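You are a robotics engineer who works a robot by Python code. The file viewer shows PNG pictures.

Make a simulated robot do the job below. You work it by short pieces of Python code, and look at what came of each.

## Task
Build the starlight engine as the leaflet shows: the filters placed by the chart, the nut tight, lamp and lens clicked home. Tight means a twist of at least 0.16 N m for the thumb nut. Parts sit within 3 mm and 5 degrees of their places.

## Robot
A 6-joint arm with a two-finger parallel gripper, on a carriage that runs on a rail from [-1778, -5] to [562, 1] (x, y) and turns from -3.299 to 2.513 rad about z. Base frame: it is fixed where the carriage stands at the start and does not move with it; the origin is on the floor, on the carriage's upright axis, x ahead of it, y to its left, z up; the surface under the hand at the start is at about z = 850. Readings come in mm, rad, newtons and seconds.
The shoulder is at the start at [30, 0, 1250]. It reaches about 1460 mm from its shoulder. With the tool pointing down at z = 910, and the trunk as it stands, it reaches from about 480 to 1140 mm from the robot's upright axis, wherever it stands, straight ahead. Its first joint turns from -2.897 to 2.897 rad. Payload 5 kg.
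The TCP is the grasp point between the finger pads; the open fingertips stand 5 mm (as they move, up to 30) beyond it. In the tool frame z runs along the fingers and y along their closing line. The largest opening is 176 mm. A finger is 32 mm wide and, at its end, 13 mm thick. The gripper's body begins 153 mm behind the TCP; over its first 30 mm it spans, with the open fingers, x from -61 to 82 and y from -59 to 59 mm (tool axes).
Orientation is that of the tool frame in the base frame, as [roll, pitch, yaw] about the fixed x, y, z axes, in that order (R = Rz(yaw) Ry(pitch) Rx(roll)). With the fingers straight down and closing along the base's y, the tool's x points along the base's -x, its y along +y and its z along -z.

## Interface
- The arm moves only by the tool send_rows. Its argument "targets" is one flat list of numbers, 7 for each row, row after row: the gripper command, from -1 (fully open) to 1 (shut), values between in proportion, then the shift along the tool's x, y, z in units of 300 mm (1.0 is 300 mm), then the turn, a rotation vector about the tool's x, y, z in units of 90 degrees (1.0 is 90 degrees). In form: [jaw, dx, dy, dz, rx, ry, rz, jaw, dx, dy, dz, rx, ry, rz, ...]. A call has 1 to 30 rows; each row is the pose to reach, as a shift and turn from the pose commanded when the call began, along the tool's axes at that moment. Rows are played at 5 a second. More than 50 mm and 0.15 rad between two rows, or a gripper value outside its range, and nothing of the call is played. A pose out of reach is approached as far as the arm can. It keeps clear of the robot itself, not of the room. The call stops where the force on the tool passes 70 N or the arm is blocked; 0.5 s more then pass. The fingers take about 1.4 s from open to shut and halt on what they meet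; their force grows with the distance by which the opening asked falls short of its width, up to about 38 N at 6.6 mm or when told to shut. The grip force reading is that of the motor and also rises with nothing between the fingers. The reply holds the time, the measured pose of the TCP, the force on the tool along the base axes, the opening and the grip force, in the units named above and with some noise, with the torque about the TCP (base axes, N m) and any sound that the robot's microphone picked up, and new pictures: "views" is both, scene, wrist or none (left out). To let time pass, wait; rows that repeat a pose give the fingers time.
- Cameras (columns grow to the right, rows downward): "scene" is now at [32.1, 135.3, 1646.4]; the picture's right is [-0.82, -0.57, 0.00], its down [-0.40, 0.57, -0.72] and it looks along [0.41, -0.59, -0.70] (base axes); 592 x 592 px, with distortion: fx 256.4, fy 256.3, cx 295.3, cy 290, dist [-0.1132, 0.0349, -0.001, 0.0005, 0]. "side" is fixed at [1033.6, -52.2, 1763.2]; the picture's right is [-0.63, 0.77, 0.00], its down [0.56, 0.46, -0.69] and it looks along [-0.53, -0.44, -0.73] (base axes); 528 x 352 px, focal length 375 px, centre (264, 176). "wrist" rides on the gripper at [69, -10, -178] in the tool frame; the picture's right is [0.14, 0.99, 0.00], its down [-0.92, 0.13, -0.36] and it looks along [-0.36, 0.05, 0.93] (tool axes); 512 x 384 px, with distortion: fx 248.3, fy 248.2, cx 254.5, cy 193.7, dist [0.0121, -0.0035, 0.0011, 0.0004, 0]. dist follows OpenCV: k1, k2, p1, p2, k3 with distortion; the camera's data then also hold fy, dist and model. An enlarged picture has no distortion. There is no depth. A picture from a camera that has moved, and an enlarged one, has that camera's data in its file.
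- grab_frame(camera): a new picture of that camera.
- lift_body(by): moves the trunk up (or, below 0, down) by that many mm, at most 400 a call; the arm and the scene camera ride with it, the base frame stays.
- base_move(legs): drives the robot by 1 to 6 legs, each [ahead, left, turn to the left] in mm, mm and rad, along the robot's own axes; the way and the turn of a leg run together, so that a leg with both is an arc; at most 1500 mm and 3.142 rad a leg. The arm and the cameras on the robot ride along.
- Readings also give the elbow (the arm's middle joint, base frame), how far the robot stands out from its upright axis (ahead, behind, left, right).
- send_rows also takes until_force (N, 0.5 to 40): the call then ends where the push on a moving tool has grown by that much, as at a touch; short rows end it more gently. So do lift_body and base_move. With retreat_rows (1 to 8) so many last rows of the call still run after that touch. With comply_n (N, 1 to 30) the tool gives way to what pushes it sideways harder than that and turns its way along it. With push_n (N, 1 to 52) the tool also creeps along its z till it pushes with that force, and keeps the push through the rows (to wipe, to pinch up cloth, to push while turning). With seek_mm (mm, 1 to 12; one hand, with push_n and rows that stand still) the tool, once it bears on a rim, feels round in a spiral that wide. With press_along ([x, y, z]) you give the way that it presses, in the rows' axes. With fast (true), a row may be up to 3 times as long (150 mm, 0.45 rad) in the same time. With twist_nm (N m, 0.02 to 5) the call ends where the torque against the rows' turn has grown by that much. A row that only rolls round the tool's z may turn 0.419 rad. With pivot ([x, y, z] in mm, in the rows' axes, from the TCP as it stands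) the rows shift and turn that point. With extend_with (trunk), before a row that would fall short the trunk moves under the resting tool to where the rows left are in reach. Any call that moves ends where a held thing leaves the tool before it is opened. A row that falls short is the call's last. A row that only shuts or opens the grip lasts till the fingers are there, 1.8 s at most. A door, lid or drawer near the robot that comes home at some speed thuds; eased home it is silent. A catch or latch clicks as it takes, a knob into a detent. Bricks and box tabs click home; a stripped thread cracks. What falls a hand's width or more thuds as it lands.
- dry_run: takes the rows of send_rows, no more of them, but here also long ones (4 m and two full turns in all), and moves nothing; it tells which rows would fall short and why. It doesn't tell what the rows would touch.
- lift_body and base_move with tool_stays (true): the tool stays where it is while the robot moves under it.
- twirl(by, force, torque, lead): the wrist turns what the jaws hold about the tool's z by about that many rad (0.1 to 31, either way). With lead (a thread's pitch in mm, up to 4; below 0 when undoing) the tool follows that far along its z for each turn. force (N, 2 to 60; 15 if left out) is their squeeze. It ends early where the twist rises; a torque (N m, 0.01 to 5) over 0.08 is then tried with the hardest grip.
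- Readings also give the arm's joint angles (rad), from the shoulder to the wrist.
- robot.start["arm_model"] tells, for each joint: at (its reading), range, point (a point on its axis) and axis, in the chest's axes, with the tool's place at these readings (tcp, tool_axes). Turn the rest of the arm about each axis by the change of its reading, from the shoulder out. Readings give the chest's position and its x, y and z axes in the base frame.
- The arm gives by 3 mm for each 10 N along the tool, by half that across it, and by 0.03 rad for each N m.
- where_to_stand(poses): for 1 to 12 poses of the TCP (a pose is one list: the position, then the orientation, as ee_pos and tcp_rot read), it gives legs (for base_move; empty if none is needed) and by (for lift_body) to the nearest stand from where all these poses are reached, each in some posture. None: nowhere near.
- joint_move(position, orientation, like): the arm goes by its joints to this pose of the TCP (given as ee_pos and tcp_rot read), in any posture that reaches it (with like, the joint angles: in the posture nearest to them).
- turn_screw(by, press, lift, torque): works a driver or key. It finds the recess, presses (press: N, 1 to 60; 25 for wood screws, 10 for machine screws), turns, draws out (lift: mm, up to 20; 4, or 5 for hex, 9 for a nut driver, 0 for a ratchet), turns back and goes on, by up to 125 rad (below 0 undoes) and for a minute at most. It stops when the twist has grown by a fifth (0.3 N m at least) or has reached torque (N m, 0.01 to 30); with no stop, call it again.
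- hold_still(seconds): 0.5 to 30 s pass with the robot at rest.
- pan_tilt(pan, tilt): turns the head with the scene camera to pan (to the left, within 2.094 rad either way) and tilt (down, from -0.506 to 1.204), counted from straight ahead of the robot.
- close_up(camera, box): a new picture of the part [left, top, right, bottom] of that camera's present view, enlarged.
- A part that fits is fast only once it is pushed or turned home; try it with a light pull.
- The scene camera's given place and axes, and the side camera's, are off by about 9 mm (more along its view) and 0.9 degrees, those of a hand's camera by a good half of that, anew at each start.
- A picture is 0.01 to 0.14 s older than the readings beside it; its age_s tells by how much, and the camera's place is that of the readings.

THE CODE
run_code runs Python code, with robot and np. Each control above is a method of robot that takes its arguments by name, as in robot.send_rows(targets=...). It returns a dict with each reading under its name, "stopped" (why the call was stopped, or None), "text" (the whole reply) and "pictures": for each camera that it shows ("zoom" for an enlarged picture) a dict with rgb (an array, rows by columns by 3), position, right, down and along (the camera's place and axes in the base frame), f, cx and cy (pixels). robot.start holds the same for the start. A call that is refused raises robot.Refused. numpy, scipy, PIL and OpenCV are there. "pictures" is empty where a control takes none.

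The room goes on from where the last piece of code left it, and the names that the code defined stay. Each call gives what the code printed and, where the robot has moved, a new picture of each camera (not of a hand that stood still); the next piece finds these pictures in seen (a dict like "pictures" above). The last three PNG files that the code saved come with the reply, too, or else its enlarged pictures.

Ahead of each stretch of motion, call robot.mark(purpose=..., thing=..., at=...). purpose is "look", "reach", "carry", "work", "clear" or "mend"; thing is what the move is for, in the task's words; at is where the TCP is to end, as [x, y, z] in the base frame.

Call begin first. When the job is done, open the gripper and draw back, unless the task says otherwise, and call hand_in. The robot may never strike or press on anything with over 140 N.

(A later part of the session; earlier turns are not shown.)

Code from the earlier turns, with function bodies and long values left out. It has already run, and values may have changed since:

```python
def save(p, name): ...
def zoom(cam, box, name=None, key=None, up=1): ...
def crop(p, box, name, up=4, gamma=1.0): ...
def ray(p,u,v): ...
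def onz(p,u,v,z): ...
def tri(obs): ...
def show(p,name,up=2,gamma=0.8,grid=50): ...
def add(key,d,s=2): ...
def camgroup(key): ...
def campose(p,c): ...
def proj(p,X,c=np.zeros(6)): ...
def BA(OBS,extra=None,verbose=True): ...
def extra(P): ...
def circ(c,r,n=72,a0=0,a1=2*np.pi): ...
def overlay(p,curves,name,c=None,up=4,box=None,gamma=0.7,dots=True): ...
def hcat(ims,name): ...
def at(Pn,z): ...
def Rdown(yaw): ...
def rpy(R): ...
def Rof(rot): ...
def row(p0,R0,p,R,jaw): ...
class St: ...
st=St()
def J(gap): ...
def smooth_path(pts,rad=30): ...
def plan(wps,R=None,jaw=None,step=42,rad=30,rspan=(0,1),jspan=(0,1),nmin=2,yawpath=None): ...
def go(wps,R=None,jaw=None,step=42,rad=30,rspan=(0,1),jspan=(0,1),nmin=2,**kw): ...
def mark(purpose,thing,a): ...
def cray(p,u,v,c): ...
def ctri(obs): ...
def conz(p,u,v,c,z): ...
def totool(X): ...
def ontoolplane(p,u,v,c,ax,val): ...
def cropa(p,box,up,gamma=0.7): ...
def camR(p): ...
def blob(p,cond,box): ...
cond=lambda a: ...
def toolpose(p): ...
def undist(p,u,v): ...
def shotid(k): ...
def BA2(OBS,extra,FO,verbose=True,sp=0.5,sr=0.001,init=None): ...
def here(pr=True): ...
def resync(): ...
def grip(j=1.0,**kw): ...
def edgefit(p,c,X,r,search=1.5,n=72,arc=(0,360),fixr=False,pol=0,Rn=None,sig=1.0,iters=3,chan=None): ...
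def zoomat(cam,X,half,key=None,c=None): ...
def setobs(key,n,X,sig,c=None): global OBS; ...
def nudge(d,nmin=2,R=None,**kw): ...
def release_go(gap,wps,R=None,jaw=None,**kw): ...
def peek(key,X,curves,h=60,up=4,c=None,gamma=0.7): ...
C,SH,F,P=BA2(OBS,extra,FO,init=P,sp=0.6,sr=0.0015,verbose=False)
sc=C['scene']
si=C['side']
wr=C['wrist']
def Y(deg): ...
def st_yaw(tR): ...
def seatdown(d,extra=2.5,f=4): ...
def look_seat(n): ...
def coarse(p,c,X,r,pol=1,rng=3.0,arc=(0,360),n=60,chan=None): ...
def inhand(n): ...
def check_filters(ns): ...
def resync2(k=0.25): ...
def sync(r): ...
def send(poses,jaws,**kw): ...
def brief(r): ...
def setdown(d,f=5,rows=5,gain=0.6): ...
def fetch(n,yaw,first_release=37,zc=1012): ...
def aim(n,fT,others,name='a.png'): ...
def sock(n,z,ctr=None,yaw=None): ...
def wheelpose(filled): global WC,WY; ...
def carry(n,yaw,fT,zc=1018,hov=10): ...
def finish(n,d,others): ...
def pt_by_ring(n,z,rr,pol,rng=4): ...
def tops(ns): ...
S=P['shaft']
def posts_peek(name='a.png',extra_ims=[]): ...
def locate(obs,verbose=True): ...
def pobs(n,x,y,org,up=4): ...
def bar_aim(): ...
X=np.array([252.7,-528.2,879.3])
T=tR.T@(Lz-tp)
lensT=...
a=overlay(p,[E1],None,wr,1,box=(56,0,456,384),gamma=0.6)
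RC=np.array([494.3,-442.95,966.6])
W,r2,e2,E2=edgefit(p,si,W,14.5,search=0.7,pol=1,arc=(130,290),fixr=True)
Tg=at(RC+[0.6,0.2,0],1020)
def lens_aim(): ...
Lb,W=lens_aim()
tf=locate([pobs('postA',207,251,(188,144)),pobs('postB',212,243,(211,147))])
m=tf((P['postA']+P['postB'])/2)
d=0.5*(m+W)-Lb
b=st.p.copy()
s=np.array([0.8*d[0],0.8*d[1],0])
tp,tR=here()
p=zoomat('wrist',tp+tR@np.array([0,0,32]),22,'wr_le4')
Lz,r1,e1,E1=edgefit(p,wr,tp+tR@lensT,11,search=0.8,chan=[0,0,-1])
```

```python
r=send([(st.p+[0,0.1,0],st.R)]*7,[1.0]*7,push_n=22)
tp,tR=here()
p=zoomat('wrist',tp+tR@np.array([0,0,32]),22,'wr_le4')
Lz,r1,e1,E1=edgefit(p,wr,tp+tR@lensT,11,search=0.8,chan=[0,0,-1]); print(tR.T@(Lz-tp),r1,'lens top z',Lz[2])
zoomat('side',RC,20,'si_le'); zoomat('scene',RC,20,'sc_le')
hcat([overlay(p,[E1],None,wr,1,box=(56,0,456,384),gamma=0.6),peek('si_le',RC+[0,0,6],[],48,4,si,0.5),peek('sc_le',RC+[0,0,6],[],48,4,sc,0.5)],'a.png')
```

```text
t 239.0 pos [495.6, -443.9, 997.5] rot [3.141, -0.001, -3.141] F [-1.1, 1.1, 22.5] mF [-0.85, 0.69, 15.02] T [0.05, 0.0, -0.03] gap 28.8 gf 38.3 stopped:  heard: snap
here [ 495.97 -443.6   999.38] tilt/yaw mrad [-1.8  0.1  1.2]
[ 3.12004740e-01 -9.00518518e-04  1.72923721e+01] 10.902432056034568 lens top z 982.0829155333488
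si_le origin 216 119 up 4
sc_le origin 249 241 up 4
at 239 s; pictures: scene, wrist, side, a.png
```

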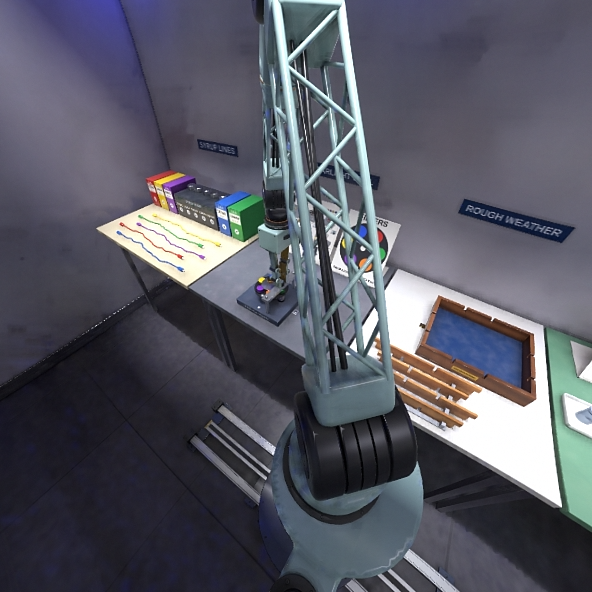

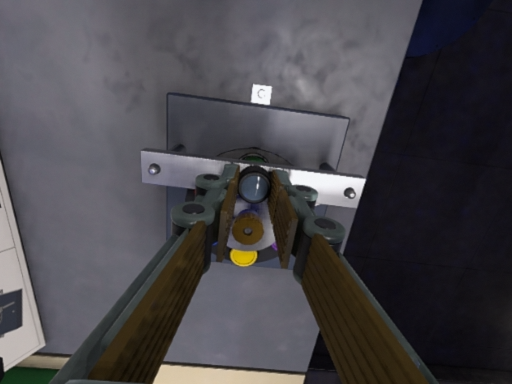

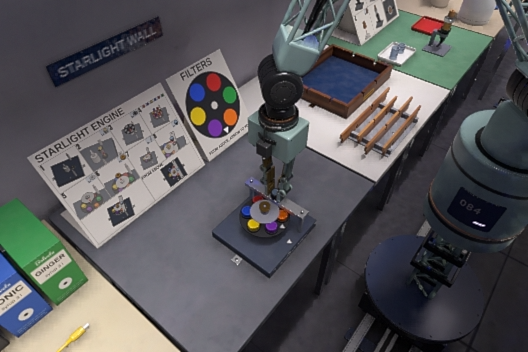

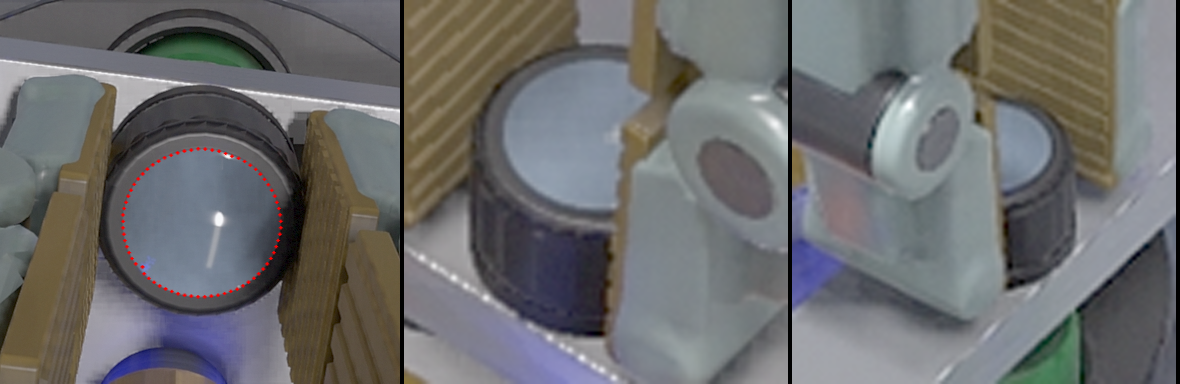

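```python
b=st.p.copy()
r=send([(b+[-0.1,0.1,dz],st.R) for dz in [3,6,8.0,8.0,8.0,8.0]],[1.0]*6)
tp,tR=here()
zoomat('side',RC,20,'si_le'); zoomat('side',P['postA'],20,'si_pa'); zoomat('side',P['postB'],20,'si_pb')
hcat([peek('si_le',RC+[0,0,6],[],48,4,si,0.5),peek('si_pa',P['postA']+[0,0,-10],[circ(at(P['postA'],963),5,16)],48,4,si),peek('si_pb',P['postB']+[0,0,-10],[circ(at(P['postB'],963),5,16)],48,4,si)],'a.png')
```

```text
t 240.3 pos [495.1, -443.6, 997.6] rot [3.141, -0.003, -3.141] F [-0.1, 0.0, 0.3] mF [0.26, -0.46, 0.3] T [-0.02, -0.05, 0.04] gap 28.8 gf 37.9 stopped:  heard: None
here [ 495.4  -443.28  999.41] tilt/yaw mrad [-2.   1.   1.8]
si_le origin 216 119 up 4
si_pa origin 216 142 up 4
si_pb origin 214 141 up 4
at 240 s; pictures: scene, wrist, side, a.png
```

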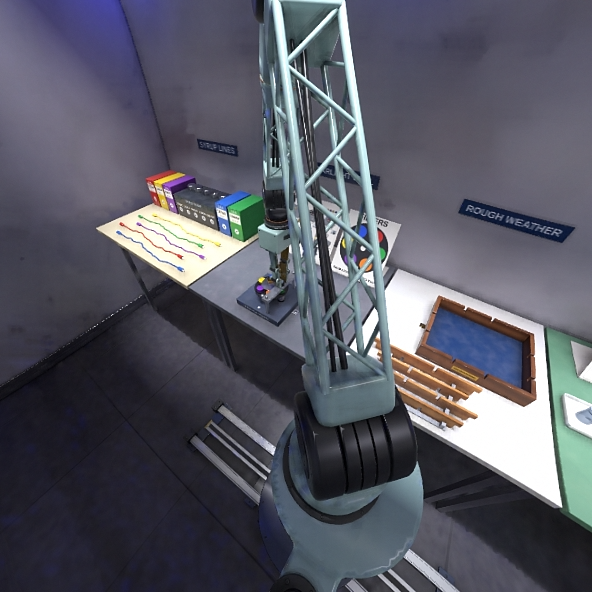

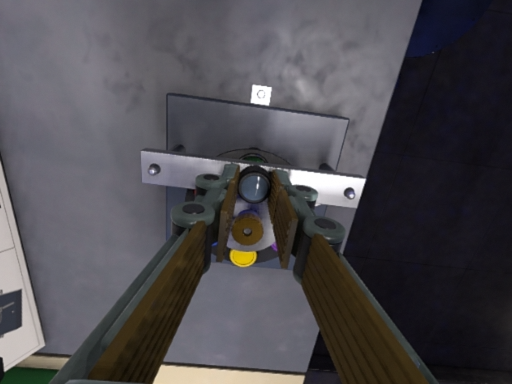

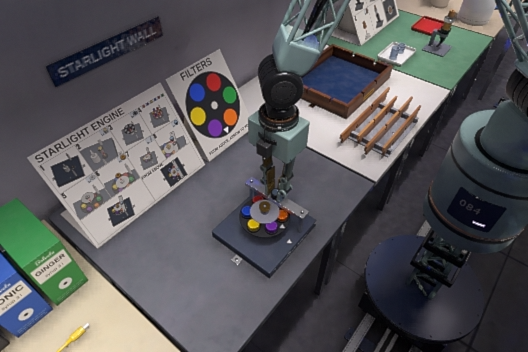

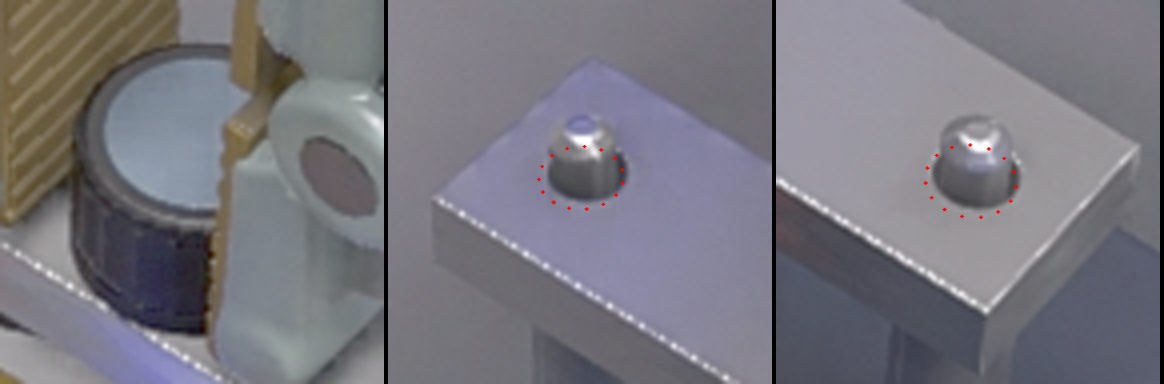

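```python
r=send([(st.p+[0,0,0.9],st.R)]*4,[1.0]*4)
tp,tR=here()
zoomat('side',RC,20,'si_le'); zoomat('side',P['postA'],20,'si_pa'); zoomat('side',P['postB'],20,'si_pb')
hcat([peek('si_le',RC+[0,0,6],[],48,4,si,0.5),peek('si_pa',P['postA']+[0,0,-10],[circ(at(P['postA'],963),5,16)],48,4,si),peek('si_pb',P['postB']+[0,0,-10],[circ(at(P['postB'],963),5,16)],48,4,si)],'a.png')
```

```text
t 241.2 pos [495.2, -443.7, 998.0] rot [3.141, -0.003, -3.141] F [-0.8, 0.1, -1.8] mF [-0.06, -0.12, -1.8] T [0.0, -0.01, 0.01] gap 28.8 gf 37.7 stopped:  heard: None
here [ 495.02 -443.93 1000.94] tilt/yaw mrad [-0.6  2.2 -0.7]
si_le origin 216 119 up 4
si_pa origin 216 142 up 4
si_pb origin 214 141 up 4
at 241 s; pictures: scene, wrist, side, a.png
```

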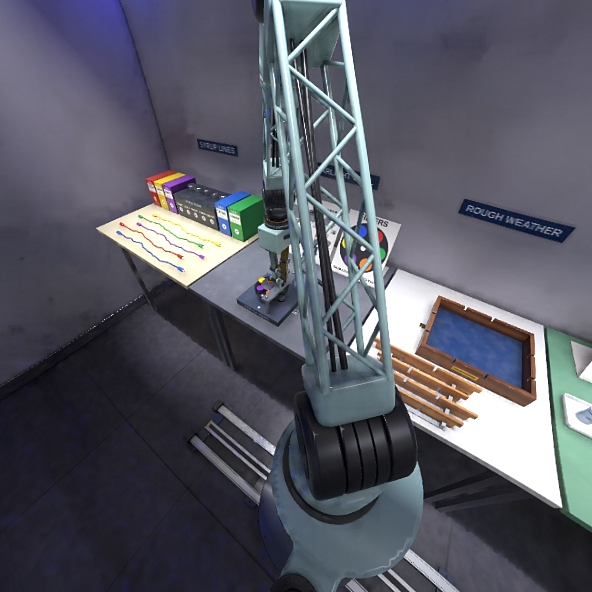

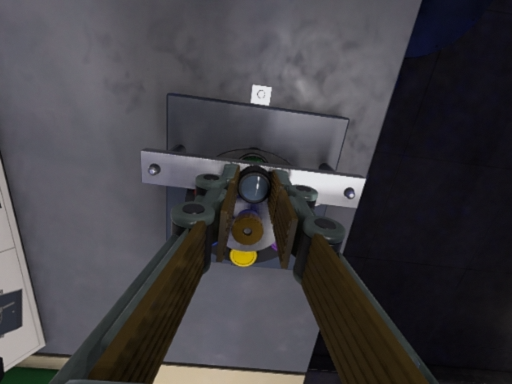

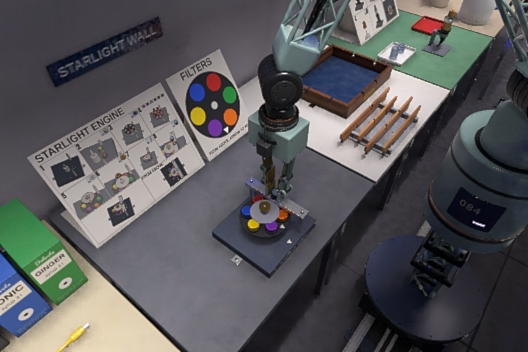

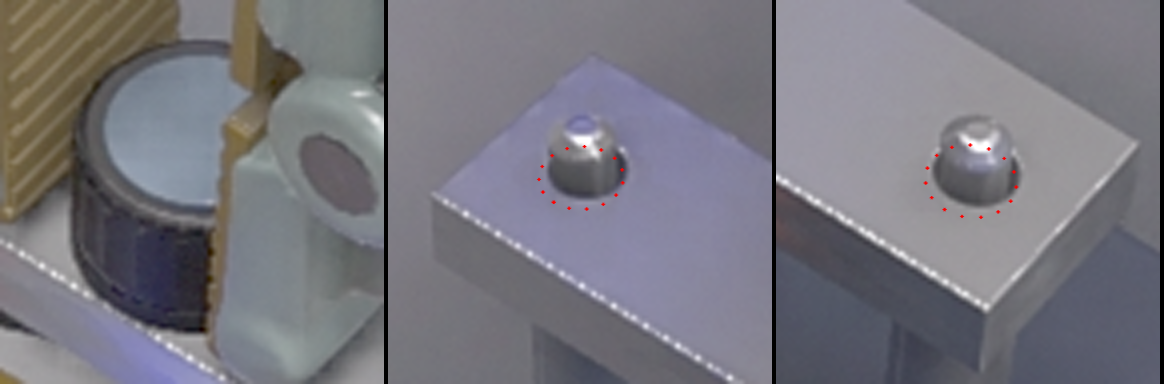

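```python
q=st.p+[0,0,-1.2]
r=send([(q,st.R),(q,st.R)],[1.0,1.0])
E_=np.array([400,-470,1150.])
mark('clear','lens',E_)
b=st.p.copy()
r=release_go(42,[at(b,1080),E_],jaw=-1.0,step=32,rad=45,jspan=(0.3,1.0))
tp,tR=here()
p=zoomat('side',at(S,935),125,'si_fin'); show(p,'a.png',2,0.7)
p=zoomat('scene',at(S,925),130,'sc_fin'); show(p,'b.png',2,0.7)
p=zoomat('wrist',at(S+[-20,0,0],935),115,'wr_fin'); show(p,'c.png',2,0.7)
```

```text
t 241.7 pos [495.2, -443.7, 997.6] rot [3.141, -0.003, -3.141] F [0.1, -0.3, -1.5] mF None T [0.02, 0.0, -0.02] gap 28.8 gf 37.7 stopped:  heard: None
t 244.4 pos [401.4, -471.4, 1141.1] rot [3.141, 0.005, -3.139] F [-0.6, 0.4, 0.8] mF None T [0.05, 0.01, 0.04] gap 175.9 gf 0.1 stopped:  heard: None
here [ 400.2  -469.81 1144.09] tilt/yaw mrad [ 1.9 -2.5  4.6]
at 244 s; pictures: scene, wrist, side, a.png, b.png, c.png
```

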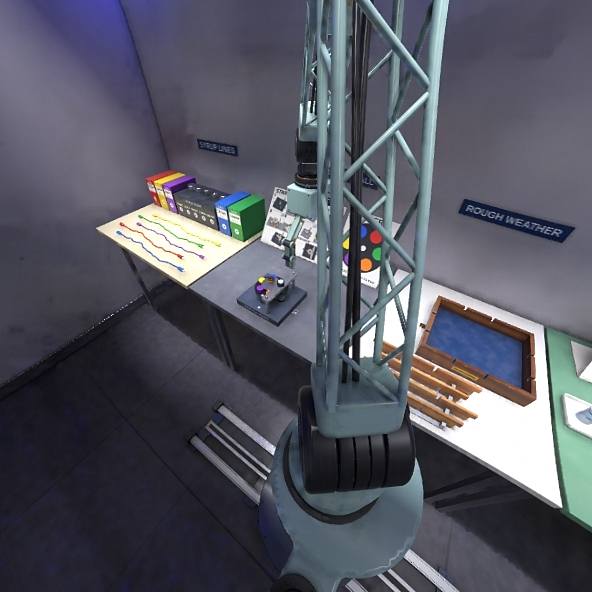

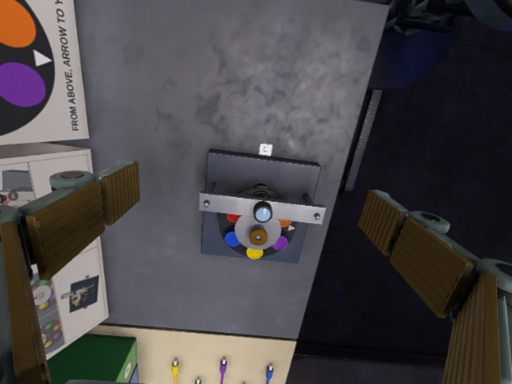

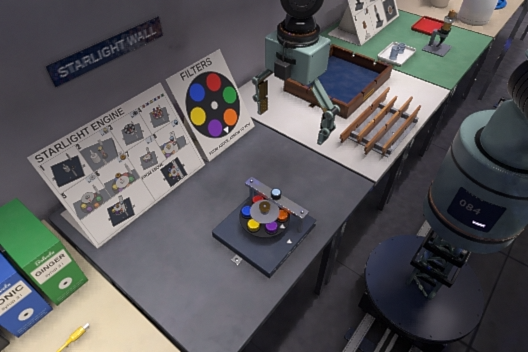

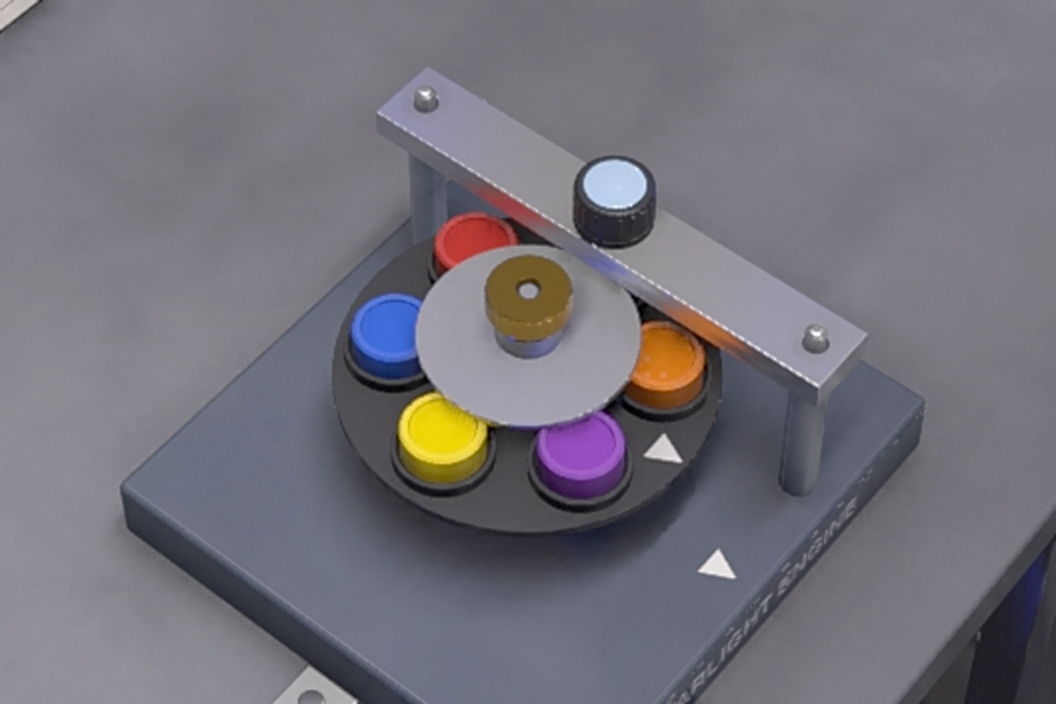

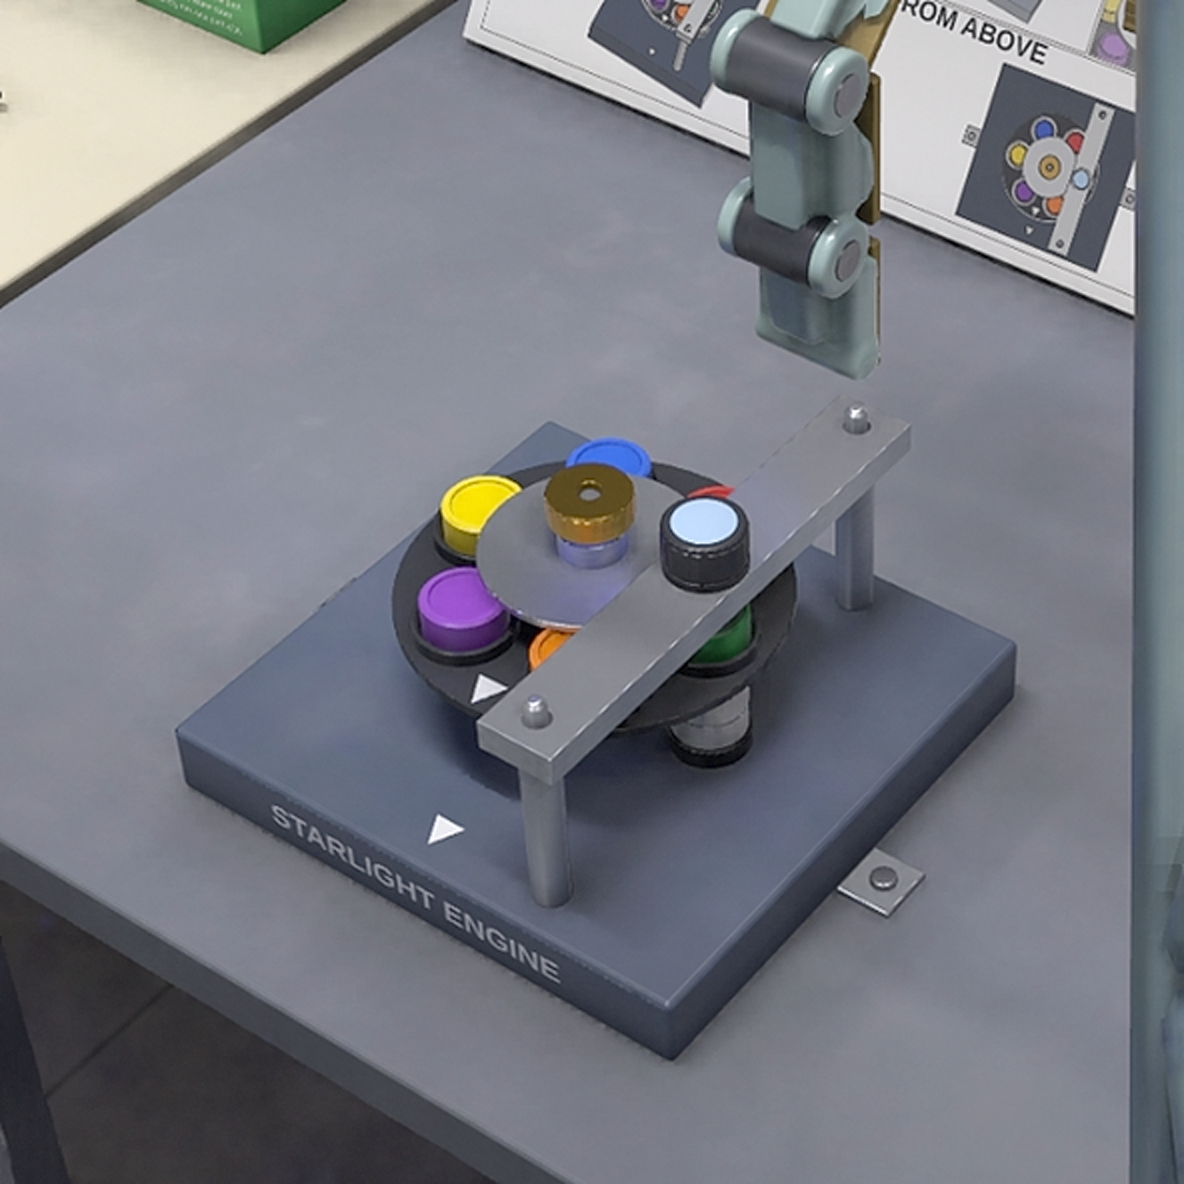

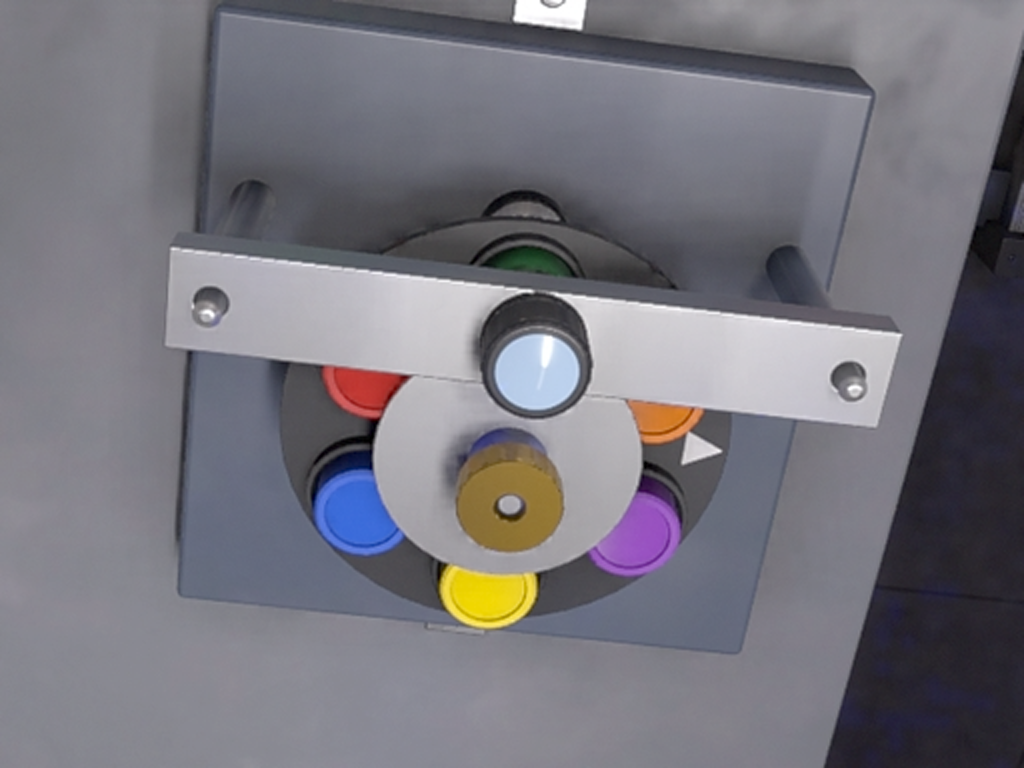

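```python
def tri3(X0,r,pol,chan=None,arc=(0,360),cams=(('side',si),('scene',sc),('wrist',wr))):
    ob=[]
    for cam,c in cams:
        p=zoomat(cam,X0,30,'tmp'); X,s_=coarse(p,c,X0,r,pol,3,arc,chan=chan); X,r1,e,E=edgefit(p,c,X,r,search=0.6,pol=pol,chan=chan,fixr=True,sig=0.7,arc=arc); ob.append((p,*proj(p,X,c)[0],c))
    return ctri(ob)
print('lens top',tri3(np.array([494.6,-443,982.5]),11,-1,[0,0,-1]))
print('tip',tri3(S,3.0,-1,[0,0,-1]))
print('yellow',tri3(sock('yellow',942.5),12,1,arc=(-100,100)),sock('yellow',942.5,S,0.17))
print('purple',tri3(sock('purple',942.5),12,1,arc=(-40,160)),sock('purple',942.5,S,0.17))
zoomat('side',P['postA'],20,'si_pa'); zoomat('side',P['postB'],20,'si_pb'); zoomat('side',at(S,960),20,'si_nu'); zoomat('scene',at(S,960),20,'sc_nu')
hcat([peek('si_pa',P['postA']+[0,0,-10],[circ(at(P['postA'],963),5,16)],48,4,si),peek('si_pb',P['postB']+[0,0,-10],[circ(at(P['postB'],963),5,16)],48,4,si),
      peek('sc_nu',at(S,958),[circ(at(S,971),14.6,30),circ(at(S,946.3),12,24)],48,4,sc),peek('si_nu',at(S,958),[circ(at(S,971),14.6,30),circ(at(S,946.3),12,24)],48,4,si)],'a.png')
```

```text
lens top (array([ 493.57064297, -442.2307459 ,  983.12309719]), [0.41, 0.23, 0.44])
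tip (array([ 541.98927769, -442.10418867,  970.30868011]), [0.34, 0.15, 0.39])
yellow (array([ 589.78420179, -441.24929848,  943.11621031]), [0.49, 0.25, 0.51]) [ 590.09858591 -442.69898271  942.5       ]
purple (array([ 564.72679615, -400.45459758,  943.21646593]), [0.5, 0.26, 0.55]) [ 565.97535337 -401.20115563  942.5       ]
si_pa origin 216 142 up 4
si_pb origin 214 141 up 4
sc_nu origin 250 250 up 4
si_nu origin 216 130 up 4
at 244 s; pictures: a.png
```

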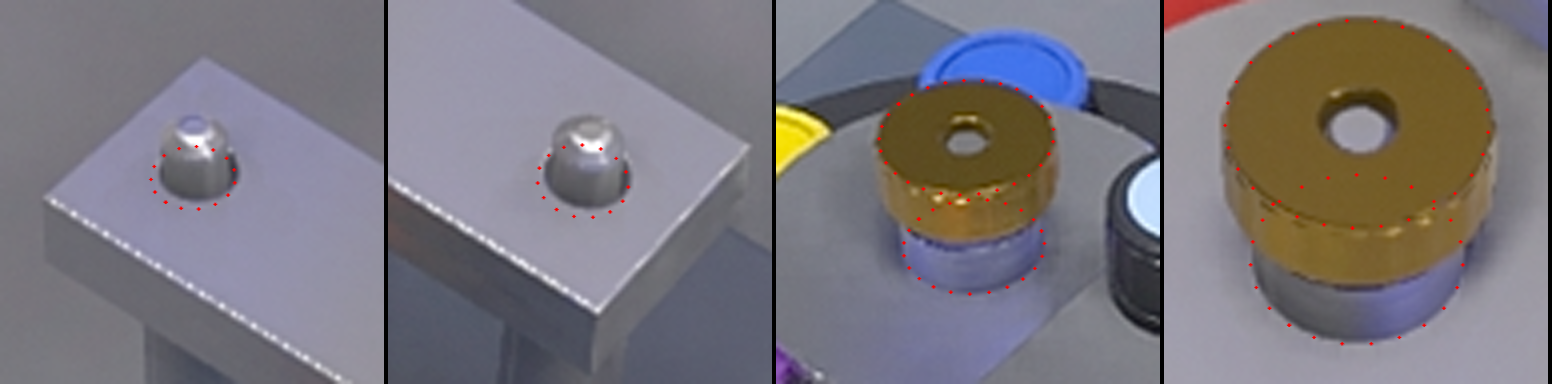

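Request:
hand_in()

```text
Handed in.
```

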